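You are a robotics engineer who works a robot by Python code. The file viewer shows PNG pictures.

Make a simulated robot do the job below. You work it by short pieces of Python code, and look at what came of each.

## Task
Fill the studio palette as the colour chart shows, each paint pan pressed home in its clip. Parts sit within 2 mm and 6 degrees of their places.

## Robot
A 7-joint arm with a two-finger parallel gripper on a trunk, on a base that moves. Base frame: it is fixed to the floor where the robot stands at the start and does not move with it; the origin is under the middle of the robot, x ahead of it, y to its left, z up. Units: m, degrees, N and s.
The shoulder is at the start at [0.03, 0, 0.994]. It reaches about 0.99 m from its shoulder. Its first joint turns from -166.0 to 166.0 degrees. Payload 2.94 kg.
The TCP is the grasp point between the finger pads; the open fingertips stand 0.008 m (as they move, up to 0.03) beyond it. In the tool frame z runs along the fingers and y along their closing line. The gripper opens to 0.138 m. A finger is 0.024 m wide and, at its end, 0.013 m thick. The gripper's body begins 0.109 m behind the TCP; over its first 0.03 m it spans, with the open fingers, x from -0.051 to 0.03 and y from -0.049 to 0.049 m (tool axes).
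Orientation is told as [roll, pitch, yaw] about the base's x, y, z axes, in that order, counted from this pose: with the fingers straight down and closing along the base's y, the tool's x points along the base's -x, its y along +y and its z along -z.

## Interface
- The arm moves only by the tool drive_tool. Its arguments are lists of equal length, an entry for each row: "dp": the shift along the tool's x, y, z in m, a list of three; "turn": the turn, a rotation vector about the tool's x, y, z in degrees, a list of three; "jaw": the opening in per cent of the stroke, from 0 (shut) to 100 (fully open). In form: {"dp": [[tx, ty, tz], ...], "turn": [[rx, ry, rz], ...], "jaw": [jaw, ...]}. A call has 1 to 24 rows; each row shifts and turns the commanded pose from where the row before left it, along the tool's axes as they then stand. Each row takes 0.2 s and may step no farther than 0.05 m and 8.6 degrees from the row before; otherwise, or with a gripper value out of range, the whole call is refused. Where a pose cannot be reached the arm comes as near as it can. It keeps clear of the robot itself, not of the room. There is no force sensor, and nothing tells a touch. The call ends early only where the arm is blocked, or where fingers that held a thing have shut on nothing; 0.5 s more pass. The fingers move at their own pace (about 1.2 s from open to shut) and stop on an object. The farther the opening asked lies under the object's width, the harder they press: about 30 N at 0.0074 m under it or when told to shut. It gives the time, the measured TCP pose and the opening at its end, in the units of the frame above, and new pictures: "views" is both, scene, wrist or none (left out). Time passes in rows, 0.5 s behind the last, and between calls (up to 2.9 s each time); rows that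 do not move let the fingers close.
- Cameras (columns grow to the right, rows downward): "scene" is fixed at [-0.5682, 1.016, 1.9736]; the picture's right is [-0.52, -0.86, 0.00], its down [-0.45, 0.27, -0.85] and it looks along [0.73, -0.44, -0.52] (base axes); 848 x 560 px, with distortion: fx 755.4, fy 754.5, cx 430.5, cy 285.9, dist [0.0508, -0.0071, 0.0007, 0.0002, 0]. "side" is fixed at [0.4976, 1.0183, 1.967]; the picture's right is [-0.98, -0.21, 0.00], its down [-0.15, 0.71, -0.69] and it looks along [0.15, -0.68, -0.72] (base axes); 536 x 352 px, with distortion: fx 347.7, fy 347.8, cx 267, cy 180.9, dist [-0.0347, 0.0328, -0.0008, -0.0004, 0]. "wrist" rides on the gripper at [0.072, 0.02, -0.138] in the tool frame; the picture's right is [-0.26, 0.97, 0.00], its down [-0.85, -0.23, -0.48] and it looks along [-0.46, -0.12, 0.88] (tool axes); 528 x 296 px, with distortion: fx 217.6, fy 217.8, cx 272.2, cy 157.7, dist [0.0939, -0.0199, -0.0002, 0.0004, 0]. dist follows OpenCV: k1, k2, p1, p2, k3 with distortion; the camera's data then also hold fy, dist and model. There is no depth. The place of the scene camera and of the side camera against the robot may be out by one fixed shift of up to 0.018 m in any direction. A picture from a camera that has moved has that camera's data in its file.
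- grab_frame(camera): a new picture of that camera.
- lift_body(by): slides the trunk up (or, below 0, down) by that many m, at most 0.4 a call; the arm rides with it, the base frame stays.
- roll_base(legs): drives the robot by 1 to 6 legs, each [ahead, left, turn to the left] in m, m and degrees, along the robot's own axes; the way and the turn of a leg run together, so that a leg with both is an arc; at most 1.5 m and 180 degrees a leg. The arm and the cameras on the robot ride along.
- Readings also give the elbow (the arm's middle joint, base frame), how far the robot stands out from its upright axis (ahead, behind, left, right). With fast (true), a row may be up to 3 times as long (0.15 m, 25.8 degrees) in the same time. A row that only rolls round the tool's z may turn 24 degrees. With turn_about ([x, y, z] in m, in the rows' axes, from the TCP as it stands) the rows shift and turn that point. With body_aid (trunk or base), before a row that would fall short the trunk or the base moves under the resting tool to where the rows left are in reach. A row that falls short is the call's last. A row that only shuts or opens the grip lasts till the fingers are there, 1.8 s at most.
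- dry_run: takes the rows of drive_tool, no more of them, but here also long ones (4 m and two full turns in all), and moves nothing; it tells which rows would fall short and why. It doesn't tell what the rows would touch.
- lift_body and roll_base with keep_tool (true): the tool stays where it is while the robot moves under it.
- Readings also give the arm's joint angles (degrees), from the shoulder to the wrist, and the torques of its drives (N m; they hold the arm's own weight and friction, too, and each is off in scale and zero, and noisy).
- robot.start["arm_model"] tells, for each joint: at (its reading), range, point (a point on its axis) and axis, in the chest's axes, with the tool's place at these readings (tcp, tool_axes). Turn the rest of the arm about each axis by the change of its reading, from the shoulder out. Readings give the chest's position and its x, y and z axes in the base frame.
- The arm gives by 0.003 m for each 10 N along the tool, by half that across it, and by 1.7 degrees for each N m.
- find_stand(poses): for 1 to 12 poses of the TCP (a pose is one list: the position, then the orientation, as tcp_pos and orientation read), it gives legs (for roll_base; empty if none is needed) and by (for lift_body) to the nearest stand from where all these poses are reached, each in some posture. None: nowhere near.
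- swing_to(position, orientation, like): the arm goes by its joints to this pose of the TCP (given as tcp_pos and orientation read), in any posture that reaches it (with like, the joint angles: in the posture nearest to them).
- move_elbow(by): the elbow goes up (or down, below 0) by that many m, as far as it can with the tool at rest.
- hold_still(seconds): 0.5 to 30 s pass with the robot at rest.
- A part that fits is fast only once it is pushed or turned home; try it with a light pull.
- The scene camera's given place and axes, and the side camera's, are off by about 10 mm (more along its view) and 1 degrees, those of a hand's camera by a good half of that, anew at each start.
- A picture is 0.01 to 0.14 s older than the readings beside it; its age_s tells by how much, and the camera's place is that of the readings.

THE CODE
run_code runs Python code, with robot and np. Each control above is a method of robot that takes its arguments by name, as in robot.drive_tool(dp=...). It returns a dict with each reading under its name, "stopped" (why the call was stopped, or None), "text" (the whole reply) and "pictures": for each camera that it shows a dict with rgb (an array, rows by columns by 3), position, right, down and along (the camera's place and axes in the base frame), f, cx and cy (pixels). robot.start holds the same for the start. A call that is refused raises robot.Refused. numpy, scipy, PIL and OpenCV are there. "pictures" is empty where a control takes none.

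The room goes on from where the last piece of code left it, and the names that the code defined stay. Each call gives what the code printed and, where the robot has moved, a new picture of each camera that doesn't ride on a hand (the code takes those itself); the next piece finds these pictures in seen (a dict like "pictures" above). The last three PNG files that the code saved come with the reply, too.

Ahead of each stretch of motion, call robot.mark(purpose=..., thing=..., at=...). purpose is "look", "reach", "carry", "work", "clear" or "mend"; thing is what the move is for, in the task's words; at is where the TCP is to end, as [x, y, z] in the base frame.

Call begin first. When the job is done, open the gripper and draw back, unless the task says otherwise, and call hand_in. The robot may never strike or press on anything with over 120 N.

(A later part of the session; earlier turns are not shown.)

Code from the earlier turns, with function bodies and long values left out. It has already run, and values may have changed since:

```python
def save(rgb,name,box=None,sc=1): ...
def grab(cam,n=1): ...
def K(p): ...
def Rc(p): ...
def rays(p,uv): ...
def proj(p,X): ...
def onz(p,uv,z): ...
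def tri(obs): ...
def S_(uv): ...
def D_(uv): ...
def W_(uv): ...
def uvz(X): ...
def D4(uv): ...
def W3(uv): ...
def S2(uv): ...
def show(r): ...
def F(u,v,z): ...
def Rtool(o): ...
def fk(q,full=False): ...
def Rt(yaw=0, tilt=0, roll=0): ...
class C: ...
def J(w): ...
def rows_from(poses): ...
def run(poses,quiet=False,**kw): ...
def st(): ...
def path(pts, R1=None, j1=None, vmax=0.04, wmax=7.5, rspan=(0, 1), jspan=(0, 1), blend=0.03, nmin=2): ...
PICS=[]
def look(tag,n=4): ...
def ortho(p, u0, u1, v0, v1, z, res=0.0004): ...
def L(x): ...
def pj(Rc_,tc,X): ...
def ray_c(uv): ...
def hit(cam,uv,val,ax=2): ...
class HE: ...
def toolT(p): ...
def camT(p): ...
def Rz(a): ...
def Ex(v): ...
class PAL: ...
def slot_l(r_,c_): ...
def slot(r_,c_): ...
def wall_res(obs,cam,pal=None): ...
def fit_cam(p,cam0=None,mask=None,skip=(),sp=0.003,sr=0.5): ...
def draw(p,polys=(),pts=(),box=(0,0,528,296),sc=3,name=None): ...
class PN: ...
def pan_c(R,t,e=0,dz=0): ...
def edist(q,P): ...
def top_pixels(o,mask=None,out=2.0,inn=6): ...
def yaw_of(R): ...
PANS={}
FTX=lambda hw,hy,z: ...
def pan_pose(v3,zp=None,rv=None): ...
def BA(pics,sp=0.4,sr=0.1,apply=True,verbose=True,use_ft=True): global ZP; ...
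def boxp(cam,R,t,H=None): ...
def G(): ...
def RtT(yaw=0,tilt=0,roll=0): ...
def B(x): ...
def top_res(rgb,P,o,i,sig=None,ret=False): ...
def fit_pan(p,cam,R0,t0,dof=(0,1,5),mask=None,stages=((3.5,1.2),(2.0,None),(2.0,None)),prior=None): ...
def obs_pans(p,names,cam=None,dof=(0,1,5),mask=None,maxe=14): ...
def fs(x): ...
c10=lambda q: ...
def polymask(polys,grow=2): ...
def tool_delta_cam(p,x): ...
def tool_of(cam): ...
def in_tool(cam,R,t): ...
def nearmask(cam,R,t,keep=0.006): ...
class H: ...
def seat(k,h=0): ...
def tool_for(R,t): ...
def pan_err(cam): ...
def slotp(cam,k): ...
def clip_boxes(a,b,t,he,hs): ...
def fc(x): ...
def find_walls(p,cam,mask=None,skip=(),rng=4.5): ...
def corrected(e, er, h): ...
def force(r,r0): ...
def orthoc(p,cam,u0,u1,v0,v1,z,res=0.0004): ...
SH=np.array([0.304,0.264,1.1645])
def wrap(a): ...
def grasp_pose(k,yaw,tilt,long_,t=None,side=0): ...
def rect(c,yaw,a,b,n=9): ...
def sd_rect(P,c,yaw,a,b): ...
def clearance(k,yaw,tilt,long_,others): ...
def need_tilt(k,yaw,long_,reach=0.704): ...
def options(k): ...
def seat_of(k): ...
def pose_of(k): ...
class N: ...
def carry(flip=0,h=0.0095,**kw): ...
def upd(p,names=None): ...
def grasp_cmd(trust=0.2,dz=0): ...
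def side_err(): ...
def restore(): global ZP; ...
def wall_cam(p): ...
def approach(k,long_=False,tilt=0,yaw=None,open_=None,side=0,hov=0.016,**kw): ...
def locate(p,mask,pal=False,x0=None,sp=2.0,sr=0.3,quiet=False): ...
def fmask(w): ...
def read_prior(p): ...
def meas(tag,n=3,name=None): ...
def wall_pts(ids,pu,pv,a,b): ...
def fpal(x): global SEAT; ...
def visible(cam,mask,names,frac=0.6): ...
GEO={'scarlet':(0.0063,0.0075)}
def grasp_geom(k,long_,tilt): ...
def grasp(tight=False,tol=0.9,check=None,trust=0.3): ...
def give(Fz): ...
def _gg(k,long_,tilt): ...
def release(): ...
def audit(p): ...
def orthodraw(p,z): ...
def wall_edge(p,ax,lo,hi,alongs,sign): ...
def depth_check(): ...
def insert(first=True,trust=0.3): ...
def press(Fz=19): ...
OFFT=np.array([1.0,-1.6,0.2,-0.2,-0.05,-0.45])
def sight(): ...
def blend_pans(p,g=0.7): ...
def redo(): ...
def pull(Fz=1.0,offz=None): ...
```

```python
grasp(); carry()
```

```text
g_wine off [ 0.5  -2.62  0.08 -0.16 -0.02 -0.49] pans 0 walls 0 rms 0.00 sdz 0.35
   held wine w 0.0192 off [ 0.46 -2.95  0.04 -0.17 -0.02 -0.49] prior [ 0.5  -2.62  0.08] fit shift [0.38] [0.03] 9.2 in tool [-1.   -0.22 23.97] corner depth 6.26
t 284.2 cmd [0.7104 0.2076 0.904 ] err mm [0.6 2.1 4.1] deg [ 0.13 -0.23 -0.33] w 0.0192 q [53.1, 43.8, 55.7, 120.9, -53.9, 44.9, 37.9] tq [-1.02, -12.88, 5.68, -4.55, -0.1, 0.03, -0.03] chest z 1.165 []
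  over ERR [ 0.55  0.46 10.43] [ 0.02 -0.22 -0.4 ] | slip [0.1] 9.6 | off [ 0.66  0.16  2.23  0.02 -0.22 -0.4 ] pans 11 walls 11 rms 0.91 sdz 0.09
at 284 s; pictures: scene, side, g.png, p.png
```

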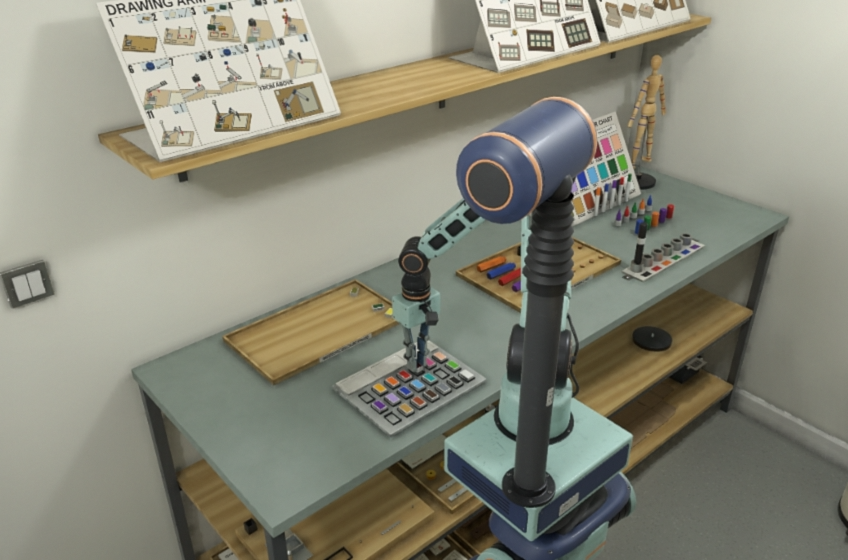

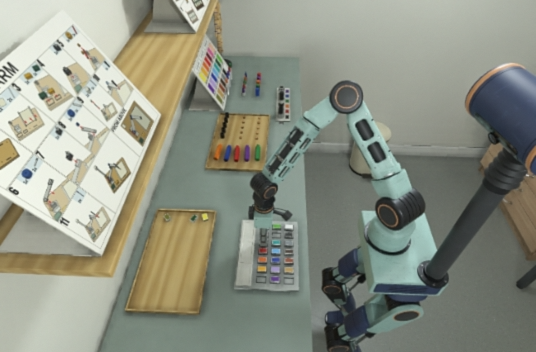

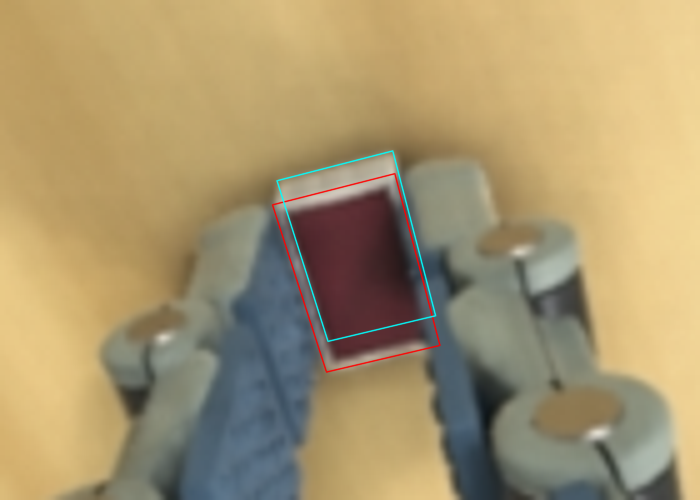

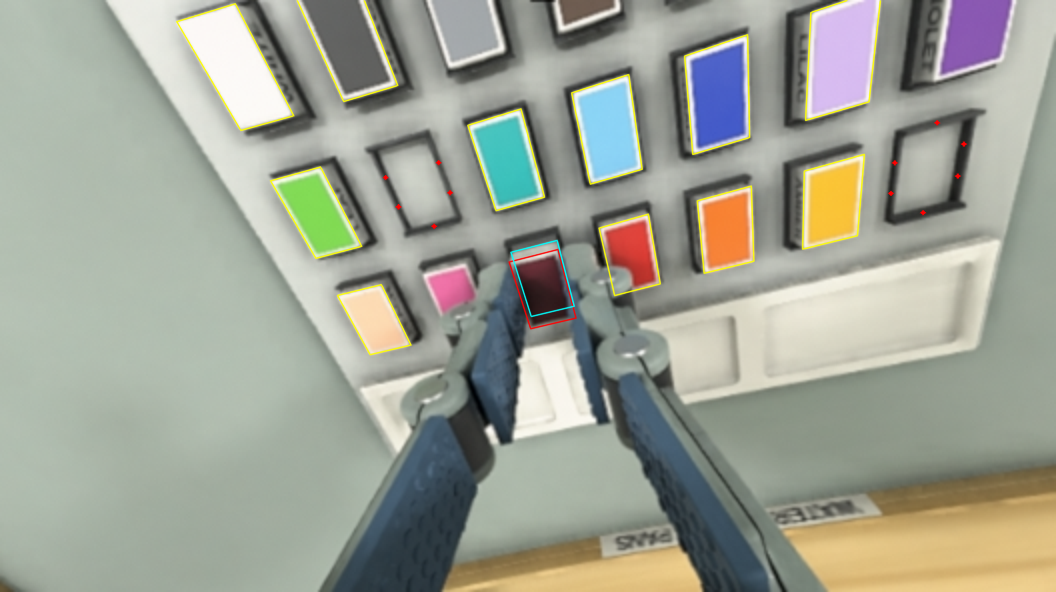

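```python
audit(PICS[-1]); insert(trust=0.3); pull(1.0,offz=max(H.x[2],1.4)); release()
```

```text
others: cobalt(0.0,0.0) amber(0.0,0.1) black(0.2,-0.0) sky(-0.1,-0.0) white(0.1,-0.1) scarlet(0.0,-0.1) peach(-0.1,-0.0) lilac(0.0,0.2) teal(-0.1,0.2) leaf(-0.1,-0.0) orange(0.0,0.0)
  mouth ERR [ 0.08 -0.42  3.24] [-0.32  0.08  0.11] | slip [0.01] 9.6 | off [ 0.45 -0.45  1.52 -0.31 -0.2  -0.15] pans 10 walls 11 rms 0.80 sdz 0.08
  press ERR [-0.15  0.08  0.5 ] [-0.25 -0.02  0.16] | slip [0.02] 9.3 | off [ 0.23 -0.27  7.72 -0.24 -0.3  -0.1 ] pans 10 walls 11 rms 0.89 sdz 0.08
    press force [-3.6  0.3 16.9] off the line of sight [0.07 0.02]
  pull ERR [-0.15  0.07  0.51] [-0.21 -0.03  0.14] | slip [0.02] 9.3 | off [ 0.37 -0.46  1.23 -0.21 -0.3  -0.12] pans 10 walls 11 rms 0.88 sdz 0.08
    pull force [ 0.6 -0.6 -2.7] moved [-0.   -0.01  0.01] held back -0.29
  released wine w 0.024 pan off seat [0.06 0.01 0.02] 9.3 off [ 0.58 -0.43  1.38 -0.21 -0.28 -0.11] pans 10 walls 11 rms 0.88 sdz 0.07
  others: cobalt(0.0,0.0) amber(0.0,0.0) sky(-0.0,-0.0) white(0.1,-0.0) scarlet(0.1,-0.1) peach(-0.0,-0.1) lilac(0.0,0.2) teal(-0.0,0.2) leaf(-0.1,-0.1) orange(0.0,0.0)
at 289 s; pictures: scene, side, p.png
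```

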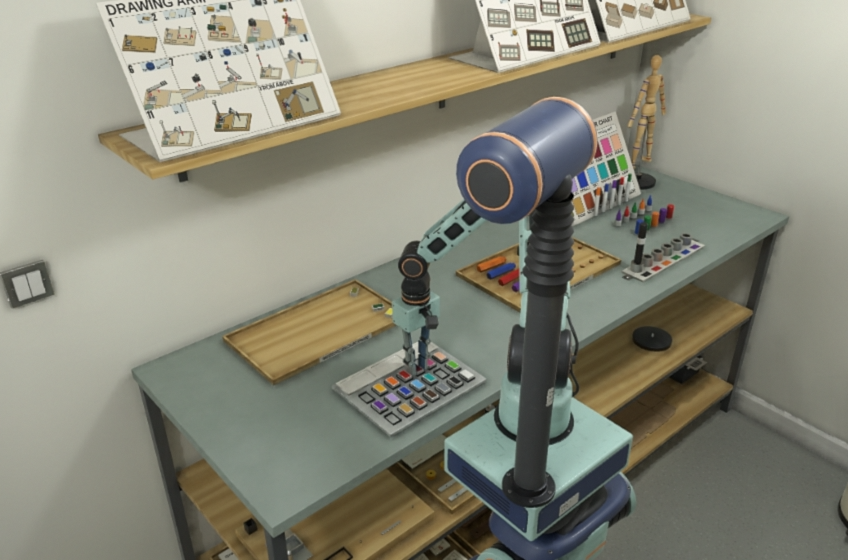

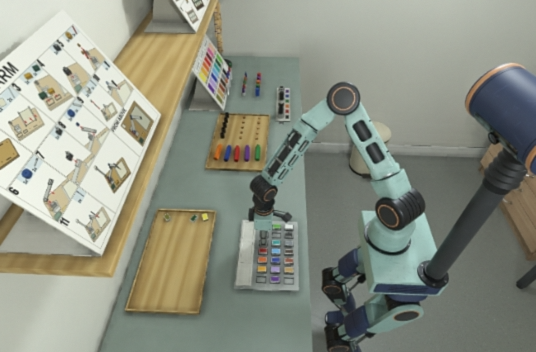

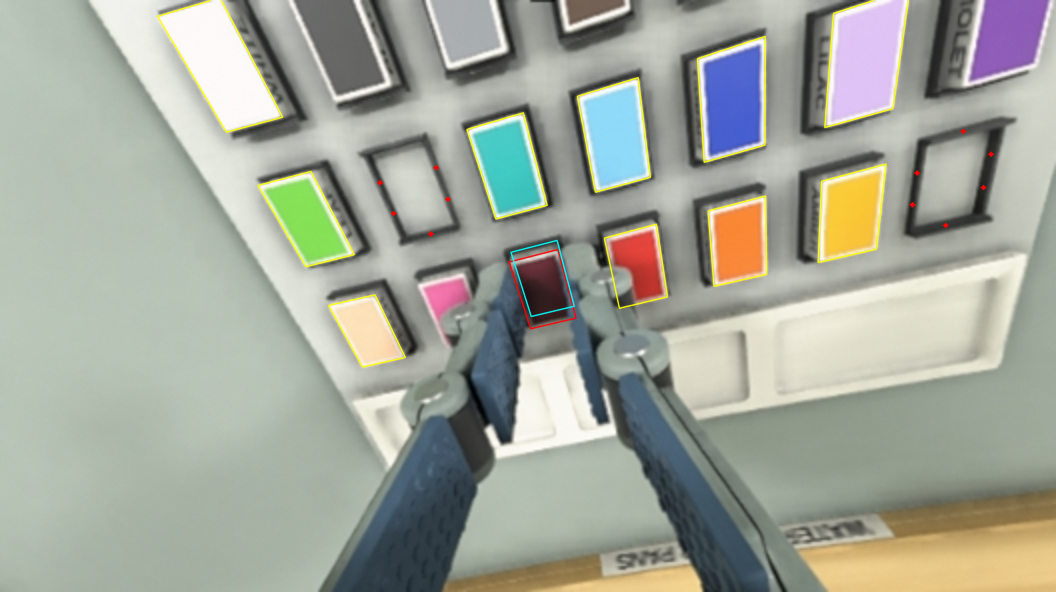

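```python
OFFP=np.array([0.3,-0.5,1.4]); OFFT[:3]=[0.4,-2.2,0.2]
print(options('forest'))
approach('forest',tilt=3,open_=0.028); print(side_err())
```

```text
[('short', 67, 1.5, [('lemon', 9.5), ('right', 13.0)]), ('long', -23, 0.5, [('lemon', 36.3), ('right', 2.8)])]
t 291.6 cmd [0.9897 0.1058 0.9072] err mm [ 0.3 -0.9  1.2] deg [ 0.16  0.13 -0.04] w 0.028 q [28.0, 81.4, 62.7, 31.6, -59.2, 82.5, -66.8] tq [-0.13, -24.76, 4.65, -4.04, -0.07, -0.11, 0.08] chest z 1.1649 []
h_forest off [-1.7  -1.28  0.23 -0.17 -0.09 -0.19] pans 2 walls 0 rms 0.53 sdz 0.29
   target forest [-0.07 -0.08 -0.01] 7.4 [50. 78. 54.] reading [-0.46 -1.41  0.35]
2.234319031982546
at 292 s; pictures: scene, side, h.png
```

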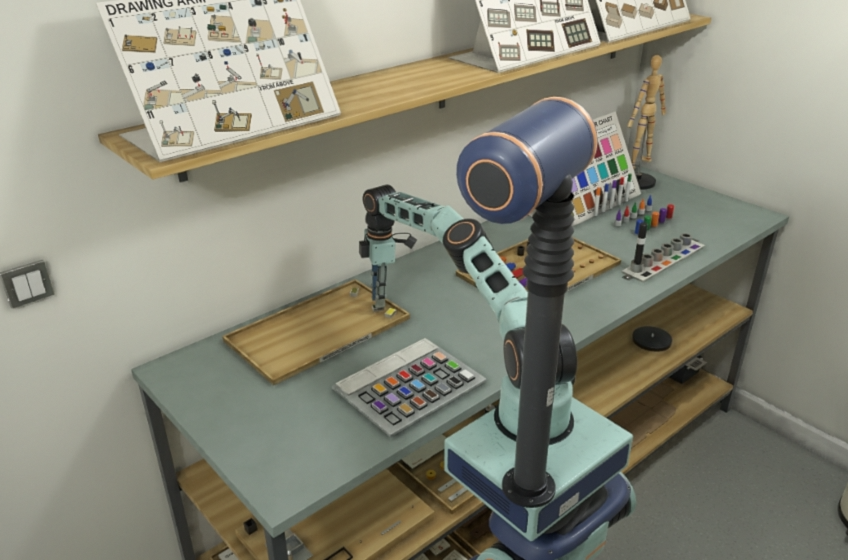

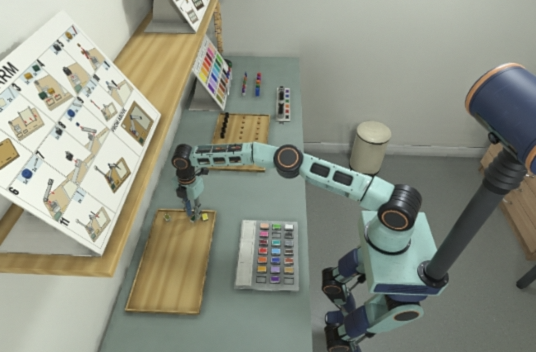

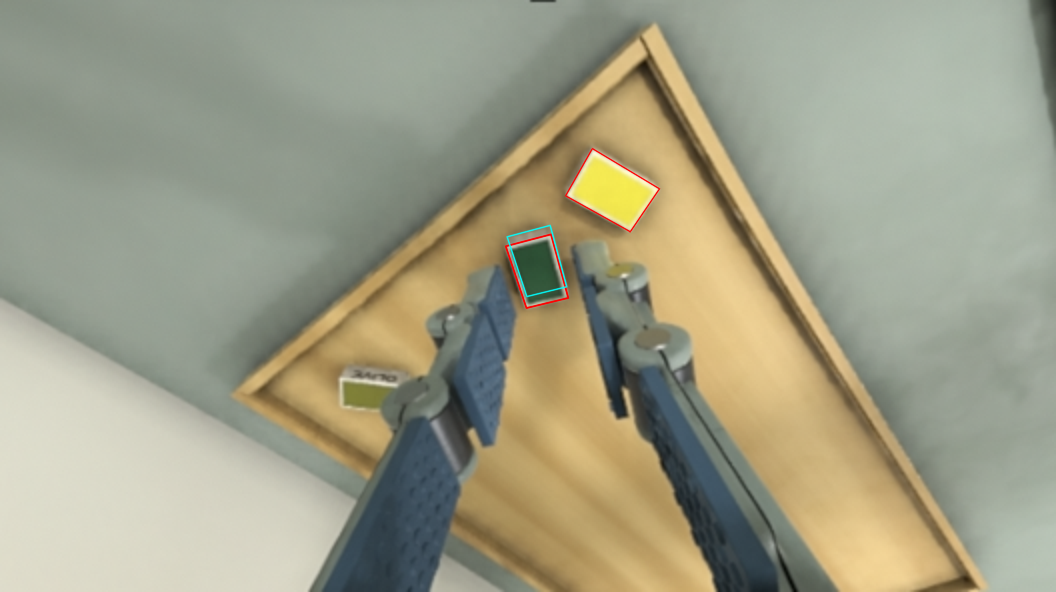

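```python
grasp(trust=0.5); carry()
```

```text
g_forest off [-1.56 -1.64  0.21 -0.13 -0.01 -0.12] pans 2 walls 0 rms 0.60 sdz 0.29
   held forest w 0.0192 off [-1.58 -1.65  0.24 -0.16 -0.01 -0.13] prior [-0.76 -1.25  0.98] fit shift [0.07] [0.06] 8.3 in tool [-0.59 -0.22 24.21] corner depth 6.67
t 296.6 cmd [0.6623 0.1706 0.904 ] err mm [-0.3 -0.7  1. ] deg [ 0.13  0.17 -0.23] w 0.0192 q [64.6, 39.2, 57.5, 130.9, -58.3, 37.7, 36.4] tq [-0.26, -11.18, 4.97, -3.74, -0.16, -0.01, 0.08] chest z 1.165 []
  over ERR [ 0.21 -0.79  9.19] [-0.01 -0.18 -0.19] | slip [0.11] 9.1 | off [ 0.44 -1.28  1.09 -0.01 -0.18 -0.19] pans 12 walls 4 rms 0.59 sdz 0.13
at 297 s; pictures: scene, side, g.png, p.png
```

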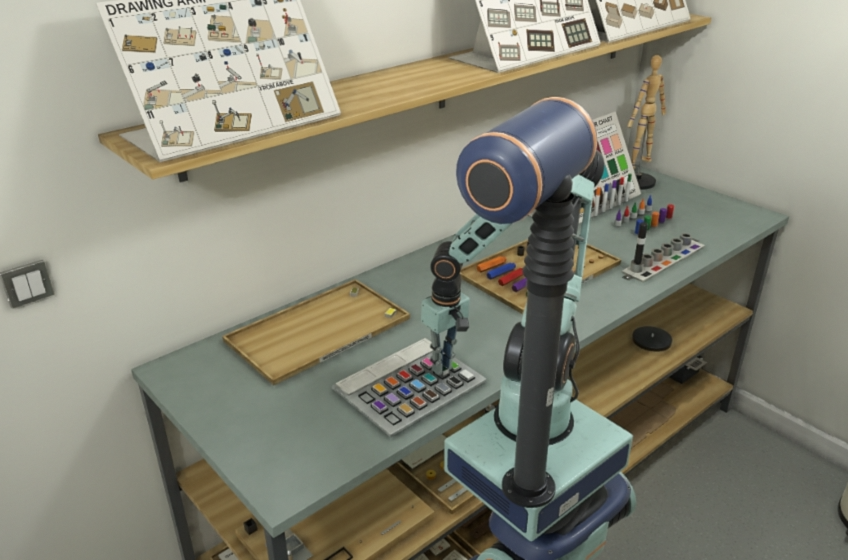

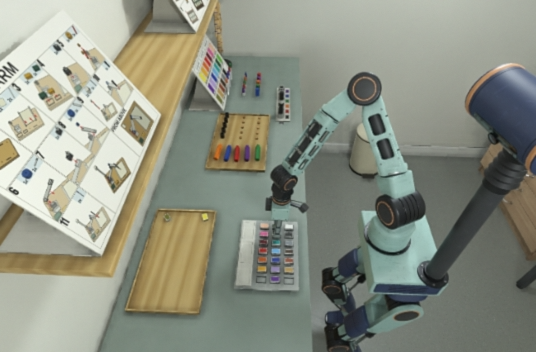

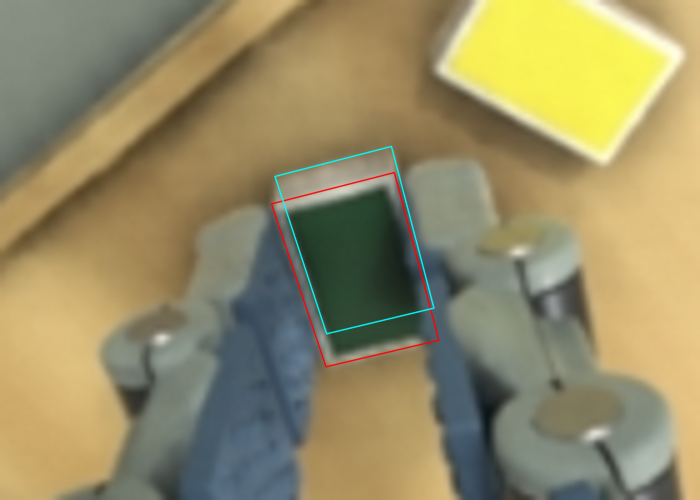

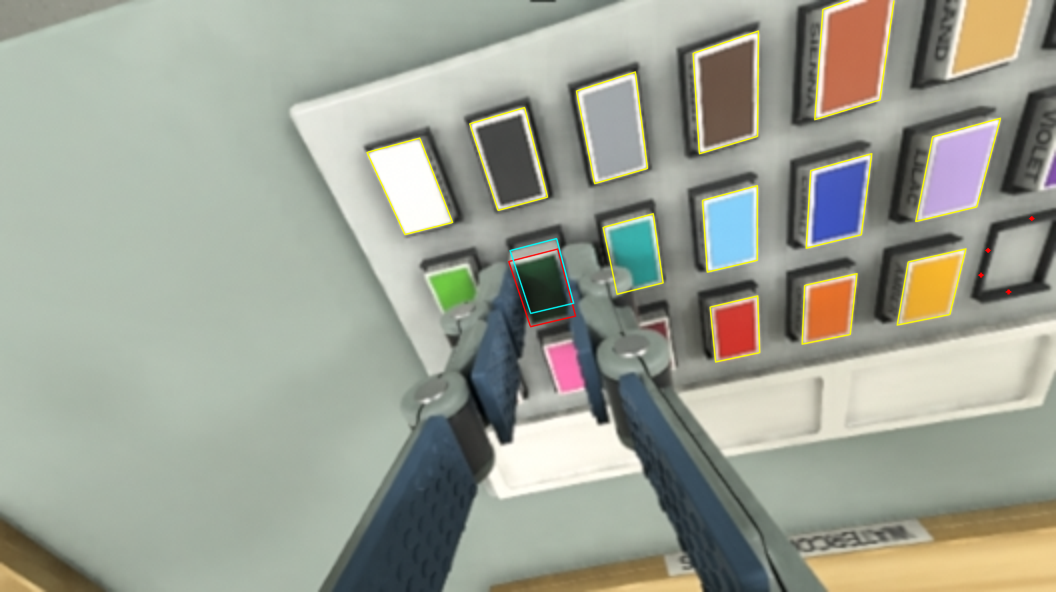

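```python
insert(trust=0.3); pull(1.0,offz=max(H.x[2],1.4)); release()
```

```text
mouth ERR [ 0.21 -0.39  3.56] [-0.07 -0.13 -0.18] | slip [-0.] 9.2 | off [ 0.5  -1.09  1.57 -0.07 -0.39 -0.37] pans 12 walls 3 rms 0.58 sdz 0.12
  press ERR [-0.09  0.05  0.34] [-0.06 -0.45 -0.14] | slip [0.05] 8.3 | off [ 0.1  -0.93  7.59 -0.06 -0.71 -0.33] pans 12 walls 3 rms 0.67 sdz 0.11
    press force [-0.7 -1.1 18.8] off the line of sight [0.09 0.  ]
  pull ERR [-0.07  0.03  0.33] [-0.03 -0.38 -0.12] | slip [0.05] 8.3 | off [ 0.38 -1.09  1.24 -0.03 -0.64 -0.32] pans 12 walls 3 rms 0.70 sdz 0.12
    pull force [ 1.9 -0.5 -4.9] moved [ 0.02 -0.02 -0.01] held back -0.32
  released forest w 0.0242 pan off seat [0.14 0.04 0.01] 9.0 off [-0.11 -0.74  0.95 -0.41 -0.32 -0.3 ] pans 13 walls 3 rms 0.69 sdz 0.09
  others: umber(0.0,-0.0) cobalt(-0.0,-0.1) amber(-0.1,0.0) grey(-0.0,-0.1) black(0.1,0.1) sky(0.0,0.0) rose(0.0,0.1) white(-0.2,0.0) scarlet(-0.0,0.0) lilac(0.0,0.1) sienna(0.1,0.0) teal(0.1,-0.1) orange(-0.0,0.1)
at 300 s; pictures: scene, side, p.png
```

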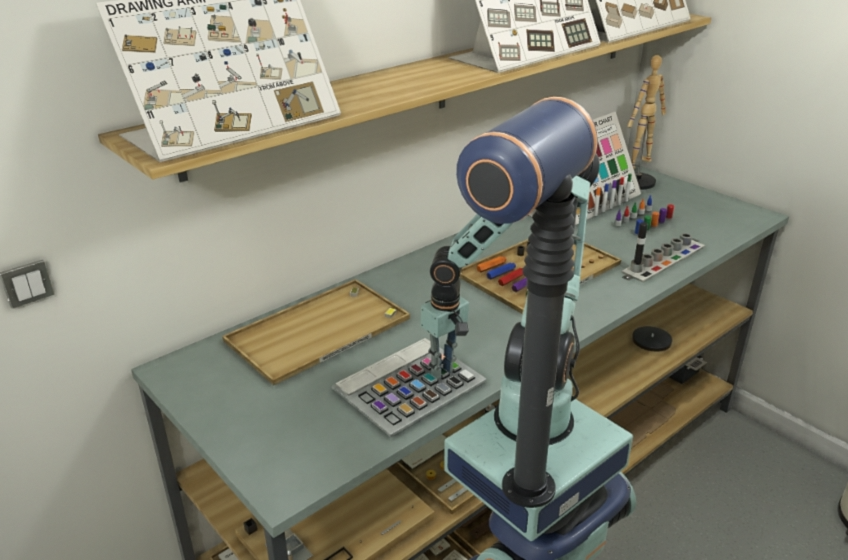

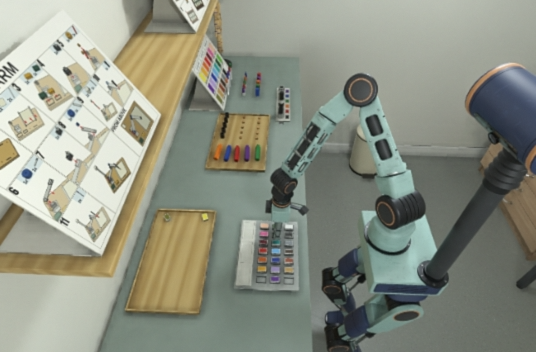

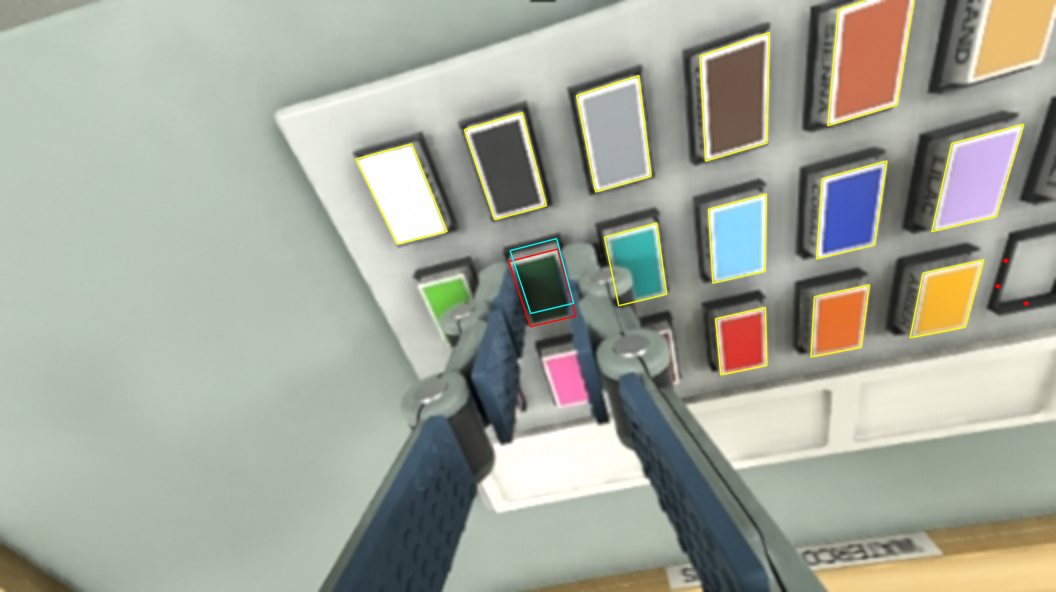

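```python
p=[q for q in PICS if q['tag']=='g_forest'][-1]
print(grasp_geom('lemon',False,0), PANS['lemon'], options('lemon'))
R,t=pose_of('lemon')
dep,back=grasp_geom('lemon',False,0)
polys=[]
for s_ in (1,-1):
    for dz in (0.004,-dep):
        P=np.array([[-back,s_*0.0135,dz],[-back+0.024,s_*0.0135,dz],[-back+0.024,s_*0.0265,dz],[-back,s_*0.0265,dz]])
        polys.append((pj(*p['cam'],P@R.T+t),(0,0,255) if dz>0 else (0,255,0)))
draw(p,polys+boxp(p['cam'],R,t),box=(220,10,400,150),sc=5,name='g.png')
```

```text
(0.0063, np.float64(0.012)) [  0.9473   0.0964 -67.3411] [('short', -67, 0.0, [('right', 17.7), ('right', 5.7)]), ('long', 23, 0.0, [('front', 12.2), ('right', -5.2)])]
at 300 s; pictures: g.png
```

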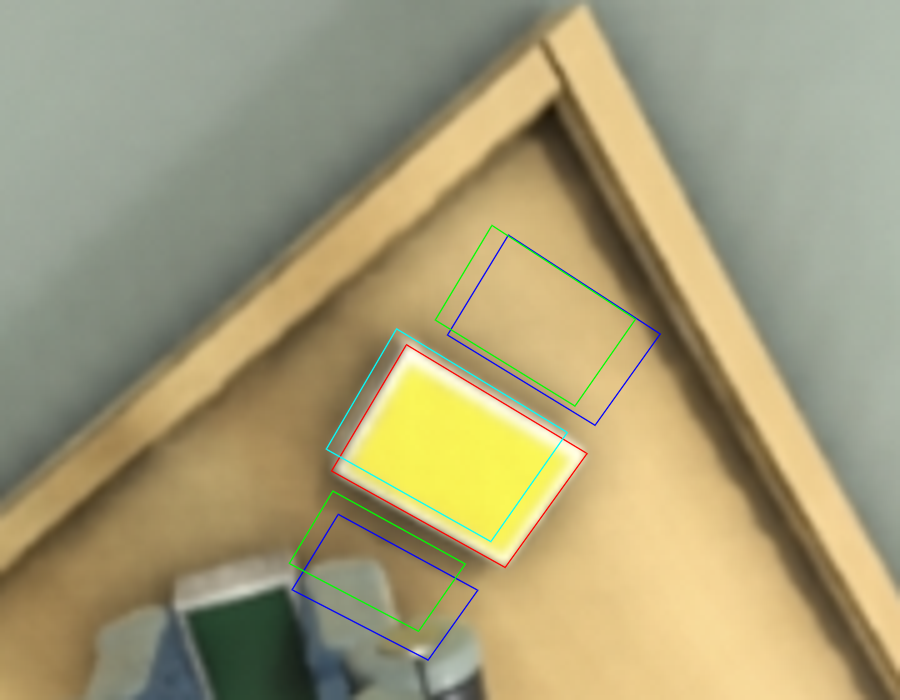

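```python
OFFP=np.array([0.2,0.8,1.4]); OFFT[:3]=[-0.2,-1.9,0.3]
approach('lemon',tilt=0,open_=0.0268); print(side_err())
```

```text
t 303.4 cmd [0.9475 0.0983 0.9068] err mm [-0.5 -1.8  2.5] deg [-0.19  0.09 -0.26] w 0.0271 q [30.8, 67.4, 39.2, 53.7, -38.8, 69.5, 69.9] tq [-0.14, -23.39, 4.69, -6.14, -0.15, -0.08, 0.07] chest z 1.1648 []
h_lemon off [-1.14 -3.81  0.92 -0.25  0.32 -0.44] pans 2 walls 0 rms 0.28 sdz 0.45
   target lemon [-0.01 -0.03 -0.29] 5.8 [179. 170.  64.] reading [-1.16 -2.04  1.56]
-1.8205542413452116
at 303 s; pictures: scene, side, h.png
```

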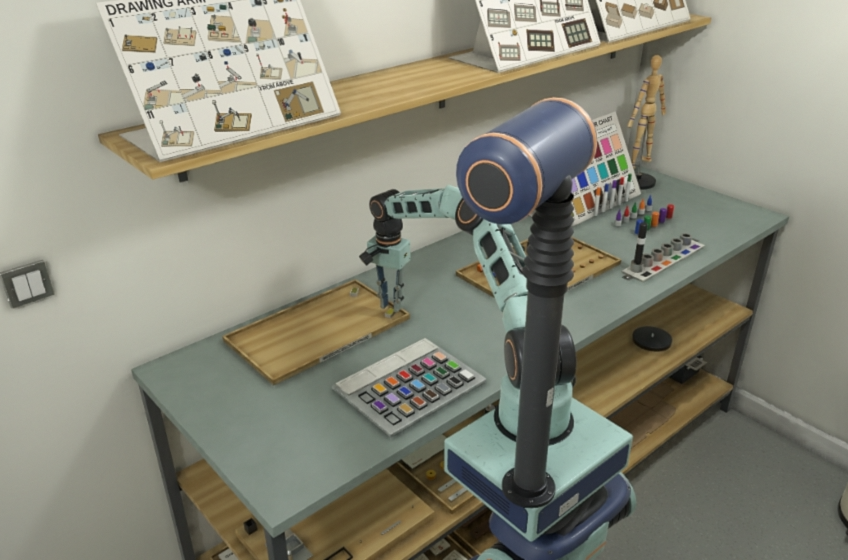

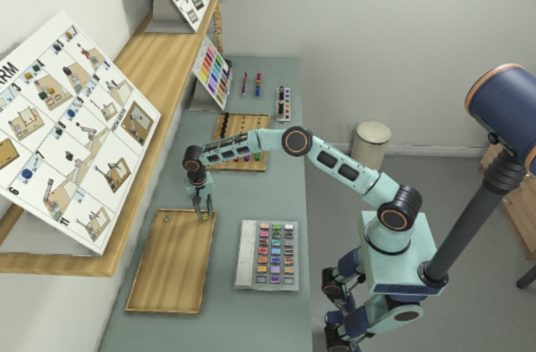

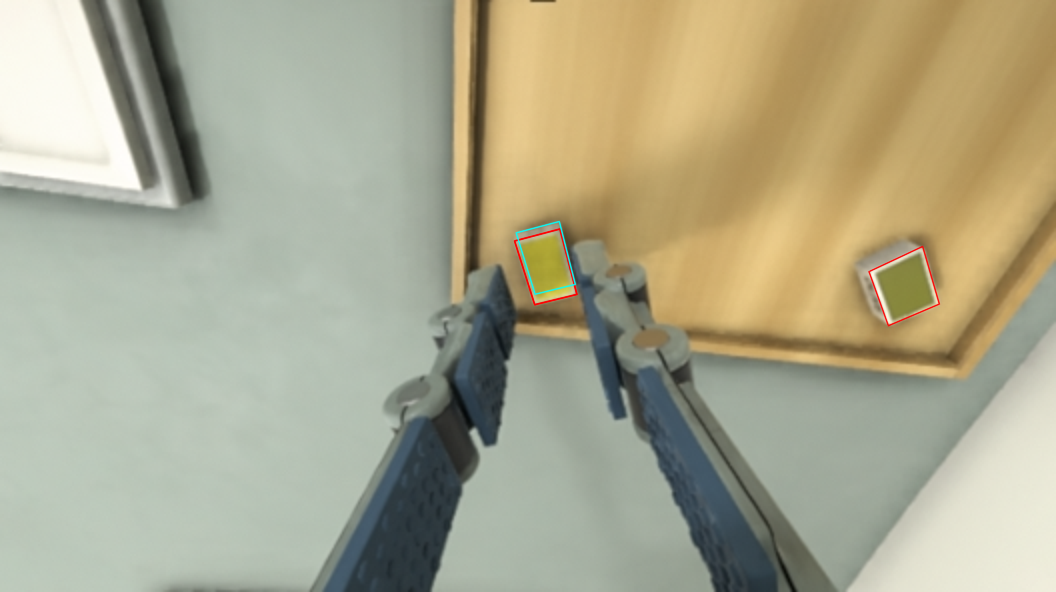

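```python
grasp(trust=0.7)
```

```text
g_lemon off [ 0.38 -3.1   0.52 -0.22  0.16 -0.66] pans 1 walls 0 rms 0.18 sdz 0.34
   held lemon w 0.019 off [ 0.37 -3.27  0.52 -0.23  0.16 -0.59] prior [ 0.12 -1.97  0.39] fit shift [-0.17] [-0.01] 9.5 in tool [ 0.4  -0.22 23.72] corner depth 6.52
at 305 s; pictures: scene, side, g.png
```

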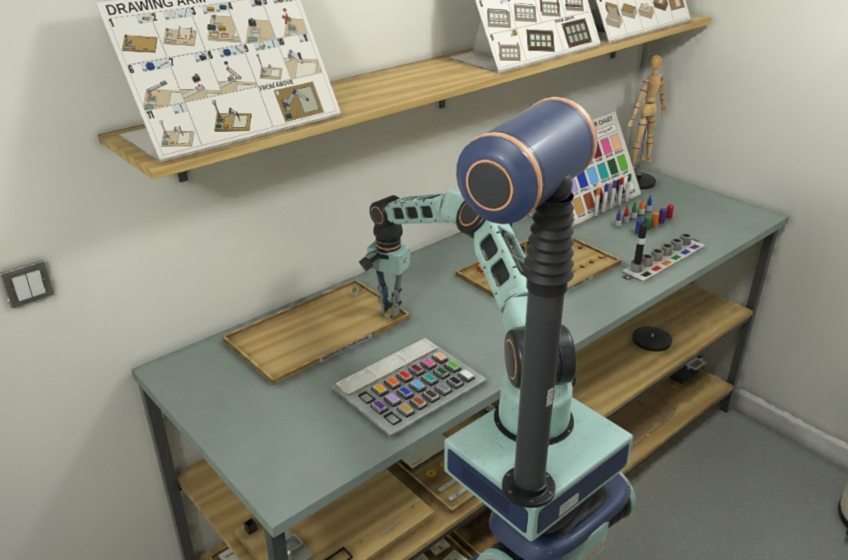

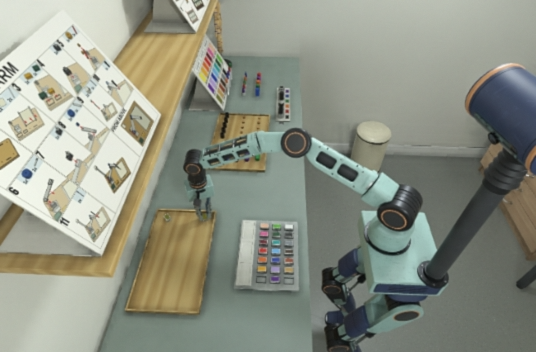

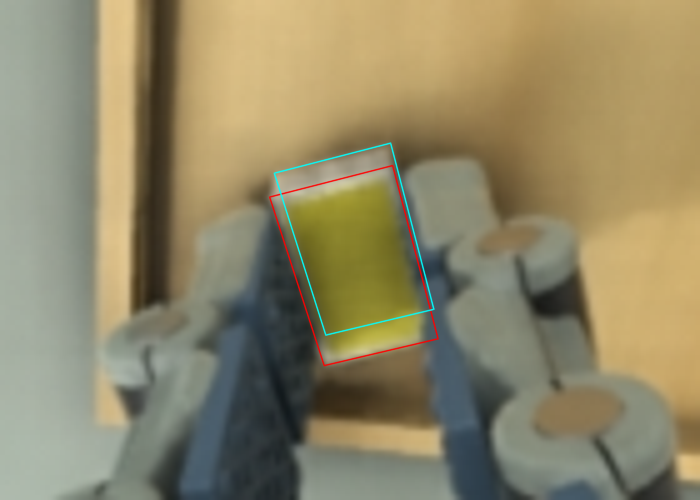

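```python
carry()
```

```text
t 308.3 cmd [0.7118 0.3549 0.9036] err mm [1.1 1.7 1.8] deg [ 0.13  0.09 -0.53] w 0.019 q [31.8, 45.0, 55.5, 118.9, -53.7, 46.2, 57.7] tq [-1.06, -13.32, 5.51, -4.62, -0.14, -0.09, 0.03] chest z 1.1653 []
  over ERR [ 0.97  0.4  10.02] [ 0.11 -0.02 -0.39] | slip [0.07] 10.2 | off [ 1.16  1.16  1.93  0.11 -0.02 -0.39] pans 14 walls 1 rms 0.84 sdz 0.19
at 308 s; pictures: scene, side, p.png
```

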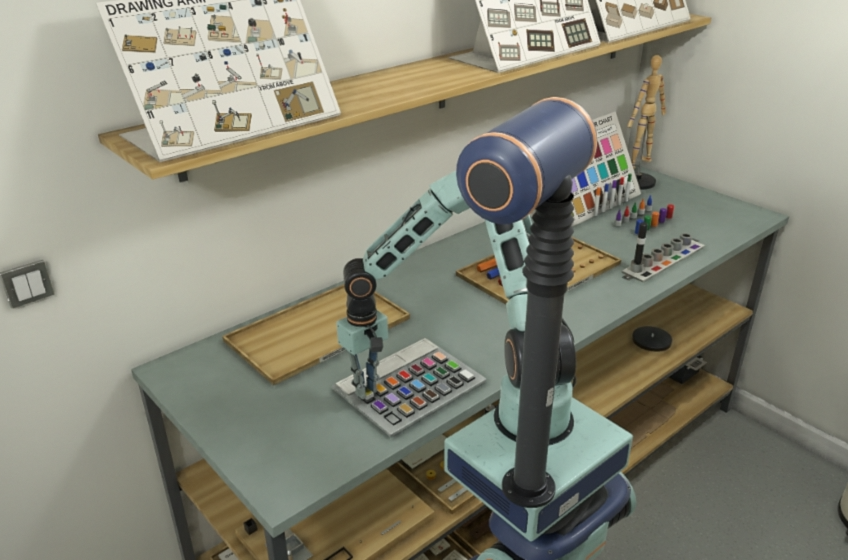

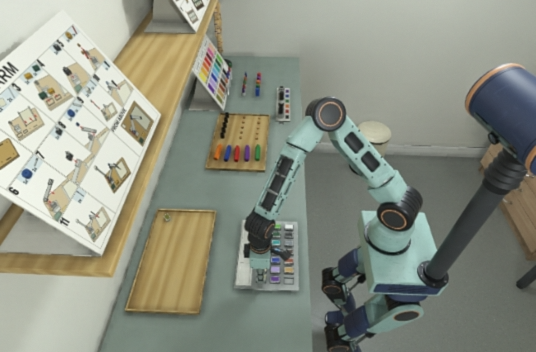

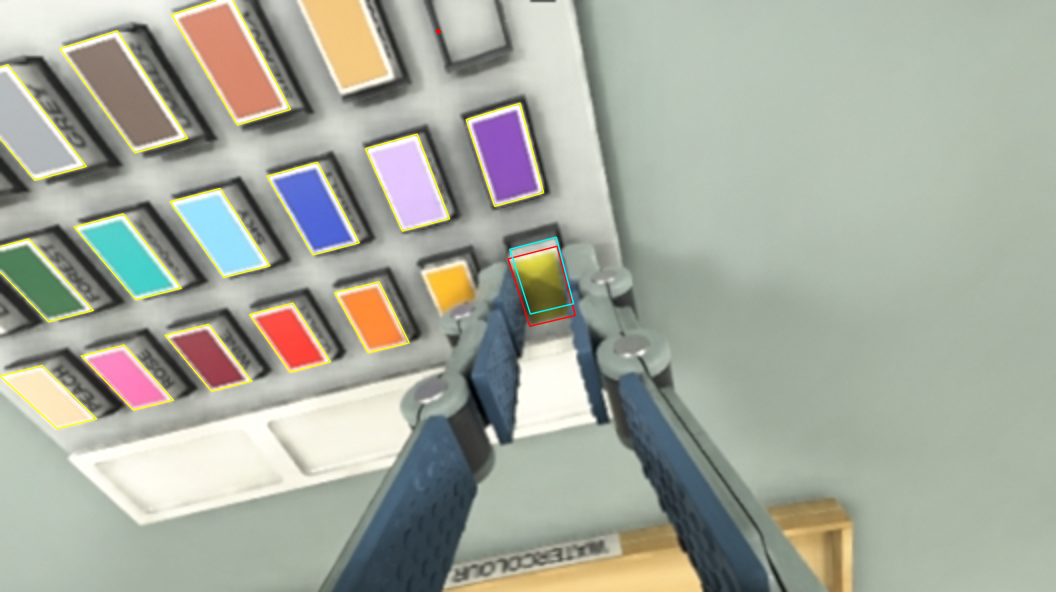

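```python
insert(trust=0.3); pull(1.0,offz=max(H.x[2],1.5)); release()
```

```text
mouth ERR [ 0.16 -0.72  3.34] [0.15 0.03 0.14] | slip [0.] 9.1 | off [ 0.67  0.13  1.6   0.19 -0.19 -0.11] pans 13 walls 1 rms 0.78 sdz 0.19
  press ERR [-0.13  0.3   0.63] [ 0.34 -0.09  0.08] | slip [0.01] 10.1 | off [ 0.43  0.57  7.93  0.37 -0.31 -0.18] pans 11 walls 1 rms 0.80 sdz 0.20
    press force [-2.  -1.1 15.3] off the line of sight [0.15 0.23]
  pull ERR [-0.09  0.16  0.45] [0.3  0.   0.07] | slip [0.01] 9.7 | off [ 0.65  0.03  1.12  0.33 -0.21 -0.19] pans 12 walls 1 rms 0.81 sdz 0.19
    pull force [-0.3  0.2 -2.6] moved [ 0.03 -0.14 -0.18] held back -0.48
  released lemon w 0.0241 pan off seat [0.12 0.07 0.27] 10.1 off [ 1.39 -0.59  1.4   0.    0.05 -0.17] pans 12 walls 1 rms 0.83 sdz 0.20
  others: umber(0.1,-0.1) cobalt(-0.0,-0.0) sky(-0.1,-0.0) rose(-0.0,-0.1) scarlet(0.0,-0.1) peach(-0.1,0.3) violet(-0.0,0.2) lilac(-0.1,0.0) sienna(0.1,-0.0) teal(-0.0,-0.1) orange(0.1,-0.0) wine(-0.0,-0.1)
at 312 s; pictures: scene, side, p.png
```

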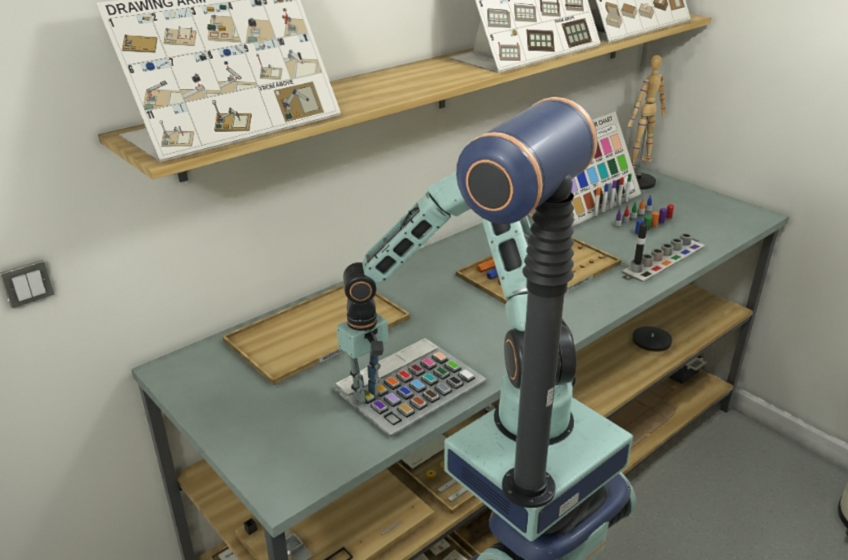

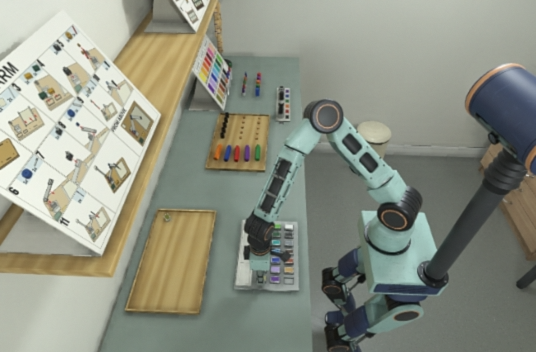

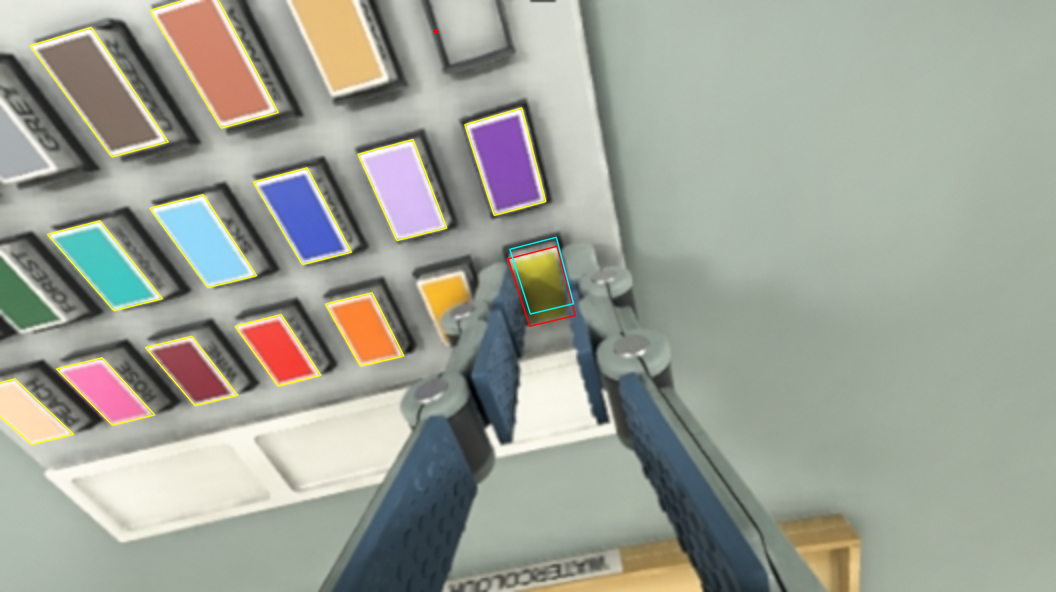

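```python
print(options('olive'), PANS['olive'], grasp_geom('olive',False,29.5))
for q in PICS:
    if q['tag'].startswith('press_'):
        Q,s_=toolT(q); print(q['tag'], round(np.degrees(np.arccos(-Q[2,2])),1), np.round(q['q']), np.round(np.linalg.norm(s_-Q[:,2]*0.272-SH),3))
print(C.r['text'])
```

```text
[('short', -50, 29.0, [('back', 15.8), ('right', 9.2)]), ('long', 40, 44.5, [('right', 41.5), ('right', 8.5)])] [  1.0955   0.1058 -49.6371] (0.0067, np.float64(0.003025766147484653))
press_cobalt 0.0 [ 50.  48.  64. 130. -66.  47.  60.] 0.362
press_amber 0.1 [ 42.  52.  63. 121. -64.  51.  60.] 0.411
press_grey 0.2 [ 67.  46.  66. 138. -69.  45.  52.] 0.32
press_black 0.1 [ 80.  61.  77. 136. -78.  61. -40.] 0.327
press_black 0.1 [ 80.  61.  77. 136. -77.  61. -40.] 0.327
press_black 0.1 [ 80.  61.  77. 136. -77.  61. -40.] 0.327
press_black 0.3 [ 80.  61.  77. 136. -77.  61. -40.] 0.328
press_sky 0.0 [ 63.  61.  75. 130. -75.  62. -31.] 0.36
press_ochre 5.8 [ 28.  32.  48. 137. -55.  35. 155.] 0.323
press_rose 17.5 [ 78.  76.  79. 113. -65.  66. -62.] 0.445
press_white 22.3 [ 96.  78.  81. 124. -63.  68. -71.] 0.393
press_scarlet 24.5 [  57.   42.   59.  143. -117.   32.  100.] 0.29
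press_peach 15.6 [ 70.  42.  56. 131. -79.  27.  48.] 0.356
press_violet 11.9 [ 32.  36.  55. 139. -83.  32.  92.] 0.312
press_lilac 12.4 [ 38.  35.  54. 141. -85.  29.  87.] 0.302
press_sienna 18.5 [ 77.  67.  78. 137. -68.  51. -41.] 0.322
press_teal 0.2 [ 58.  43.  58. 129. -60.  42.  43.] 0.364
press_leaf 17.7 [ 66.  31.  45. 140. -90.  13.  59.] 0.307
press_leaf 17.6 [ 65.  31.  44. 140. -89.  12.  58.] 0.307
press_leaf 17.6 [ 64.  30.  43. 140. -89.  12.  59.] 0.307
press_orange 12.4 [ 37.  34.  46. 134. -75.  25.  71.] 0.343
press_wine 0.2 [ 52.  45.  54. 120. -55.  44.  38.] 0.411
press_forest 2.8 [ 63.  40.  55. 131. -60.  36.  38.] 0.357
press_lemon 0.1 [ 31.  46.  54. 119. -55.  45.  58.] 0.418
time_s: 312.3
tcp_pos: [0.639, 0.4736, 0.8953]
orientation: [-0.1, 0.4, 10.1]
width: 0.0241
joint angles: [30.7, 45.9, 53.9, 118.7, -54.5, 45.5, 57.7]
joint torques: [-0.58, -14.18, 5.89, -4.04, -0.03, 0.01, 0.06]
elbow: [0.5196, 0.2395, 1.4001]
joints allow a turn about the tool's z of: [210.0, -240.0]
trunk travel left (down, up): [-0.385, 0.069]
robot x, y, heading: [0.2244, 0.3076, 9.9]
stands out: [0.492, 0.283, 0.283, 0.283]
chest position: [0.2251, 0.3084, 1.1645]
chest axes: [[0.9847, 0.1743, 0.0], [-0.1743, 0.9847, 0.0], [0.0, 0.0, 1.0]]
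at 312 s; pictures: none, as the robot has not moved
```

```python
GEO['olive']=(0.0070,0.0033); OFFT[:3]=[-0.7,-2.6,0.5]
approach('olive',tilt=29.5,open_=0.028); print(side_err())
```

```text
t 315.8 cmd [1.0912 0.1143 0.9081] err mm [-0.1 -0.   3.4] deg [ 0.09  0.01 -0.31] w 0.0271 q [12.2, 78.3, 32.9, 31.3, -61.0, 60.1, 65.4] tq [-0.29, -25.7, 1.81, -7.36, -0.78, -0.48, 0.05] chest z 1.1645 []
h_olive off [-1.05 -3.55  2.2  -0.23 -0.03 -0.47] pans 1 walls 0 rms 0.07 sdz 0.35
   target olive [-0.01  0.01  0.05] 5.7 [93. 92. 48.] reading [-0.32 -1.41  2.42]
-1.0319950897215973
at 316 s; pictures: scene, side, h.png
```

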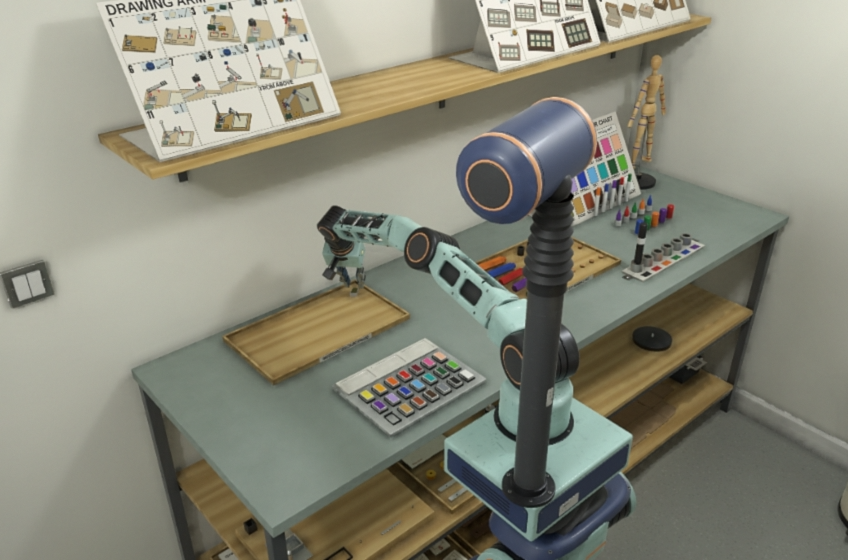

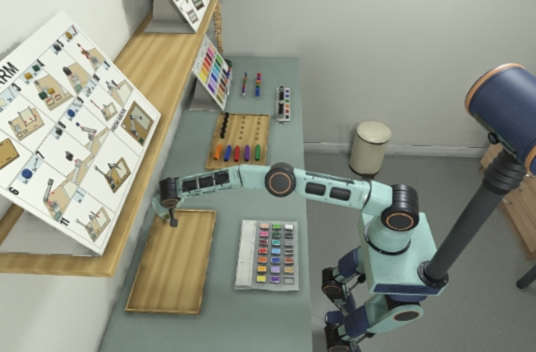

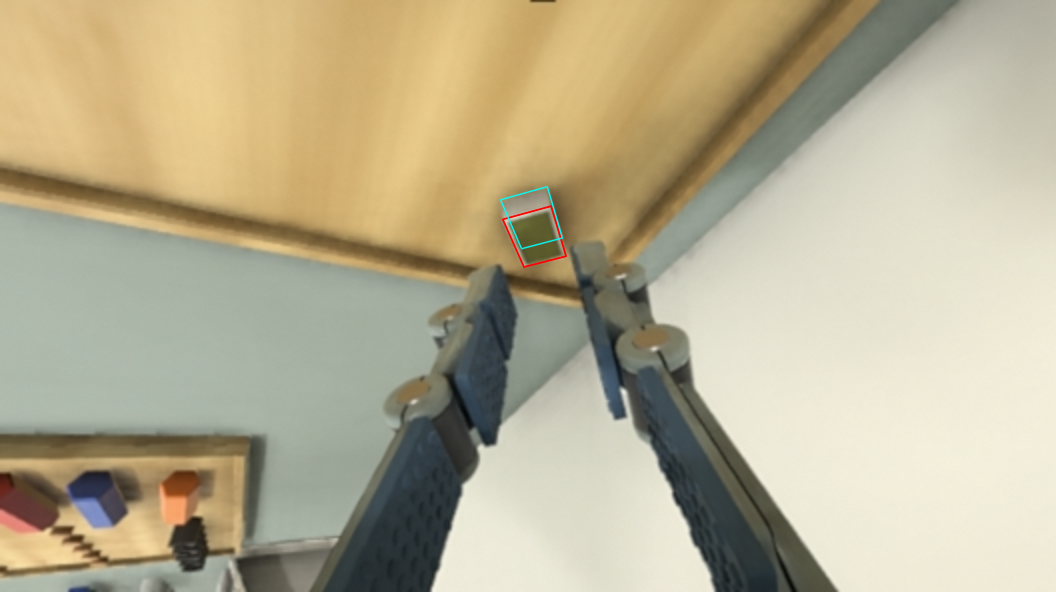

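```python
grasp(trust=0.45)
```

```text
d_olive off [-0.34 -4.27  2.24 -0.22 -0.05 -0.59] pans 1 walls 0 rms 0.45 sdz 0.31
   depth 5.73
g_olive off [ 0.55 -3.12  2.   -0.22 -0.05 -0.59] pans 0 walls 0 rms 0.00 sdz 0.35
   held olive w 0.0192 off [ 0.52 -3.06  1.98 -0.22 -0.05 -0.59] prior [ 0.55 -3.12  2.  ] fit shift [0.1] [0.01] 5.4 in tool [ 6.88 -0.22 26.2 ] corner depth 5.99
at 318 s; pictures: scene, side, g.png
```

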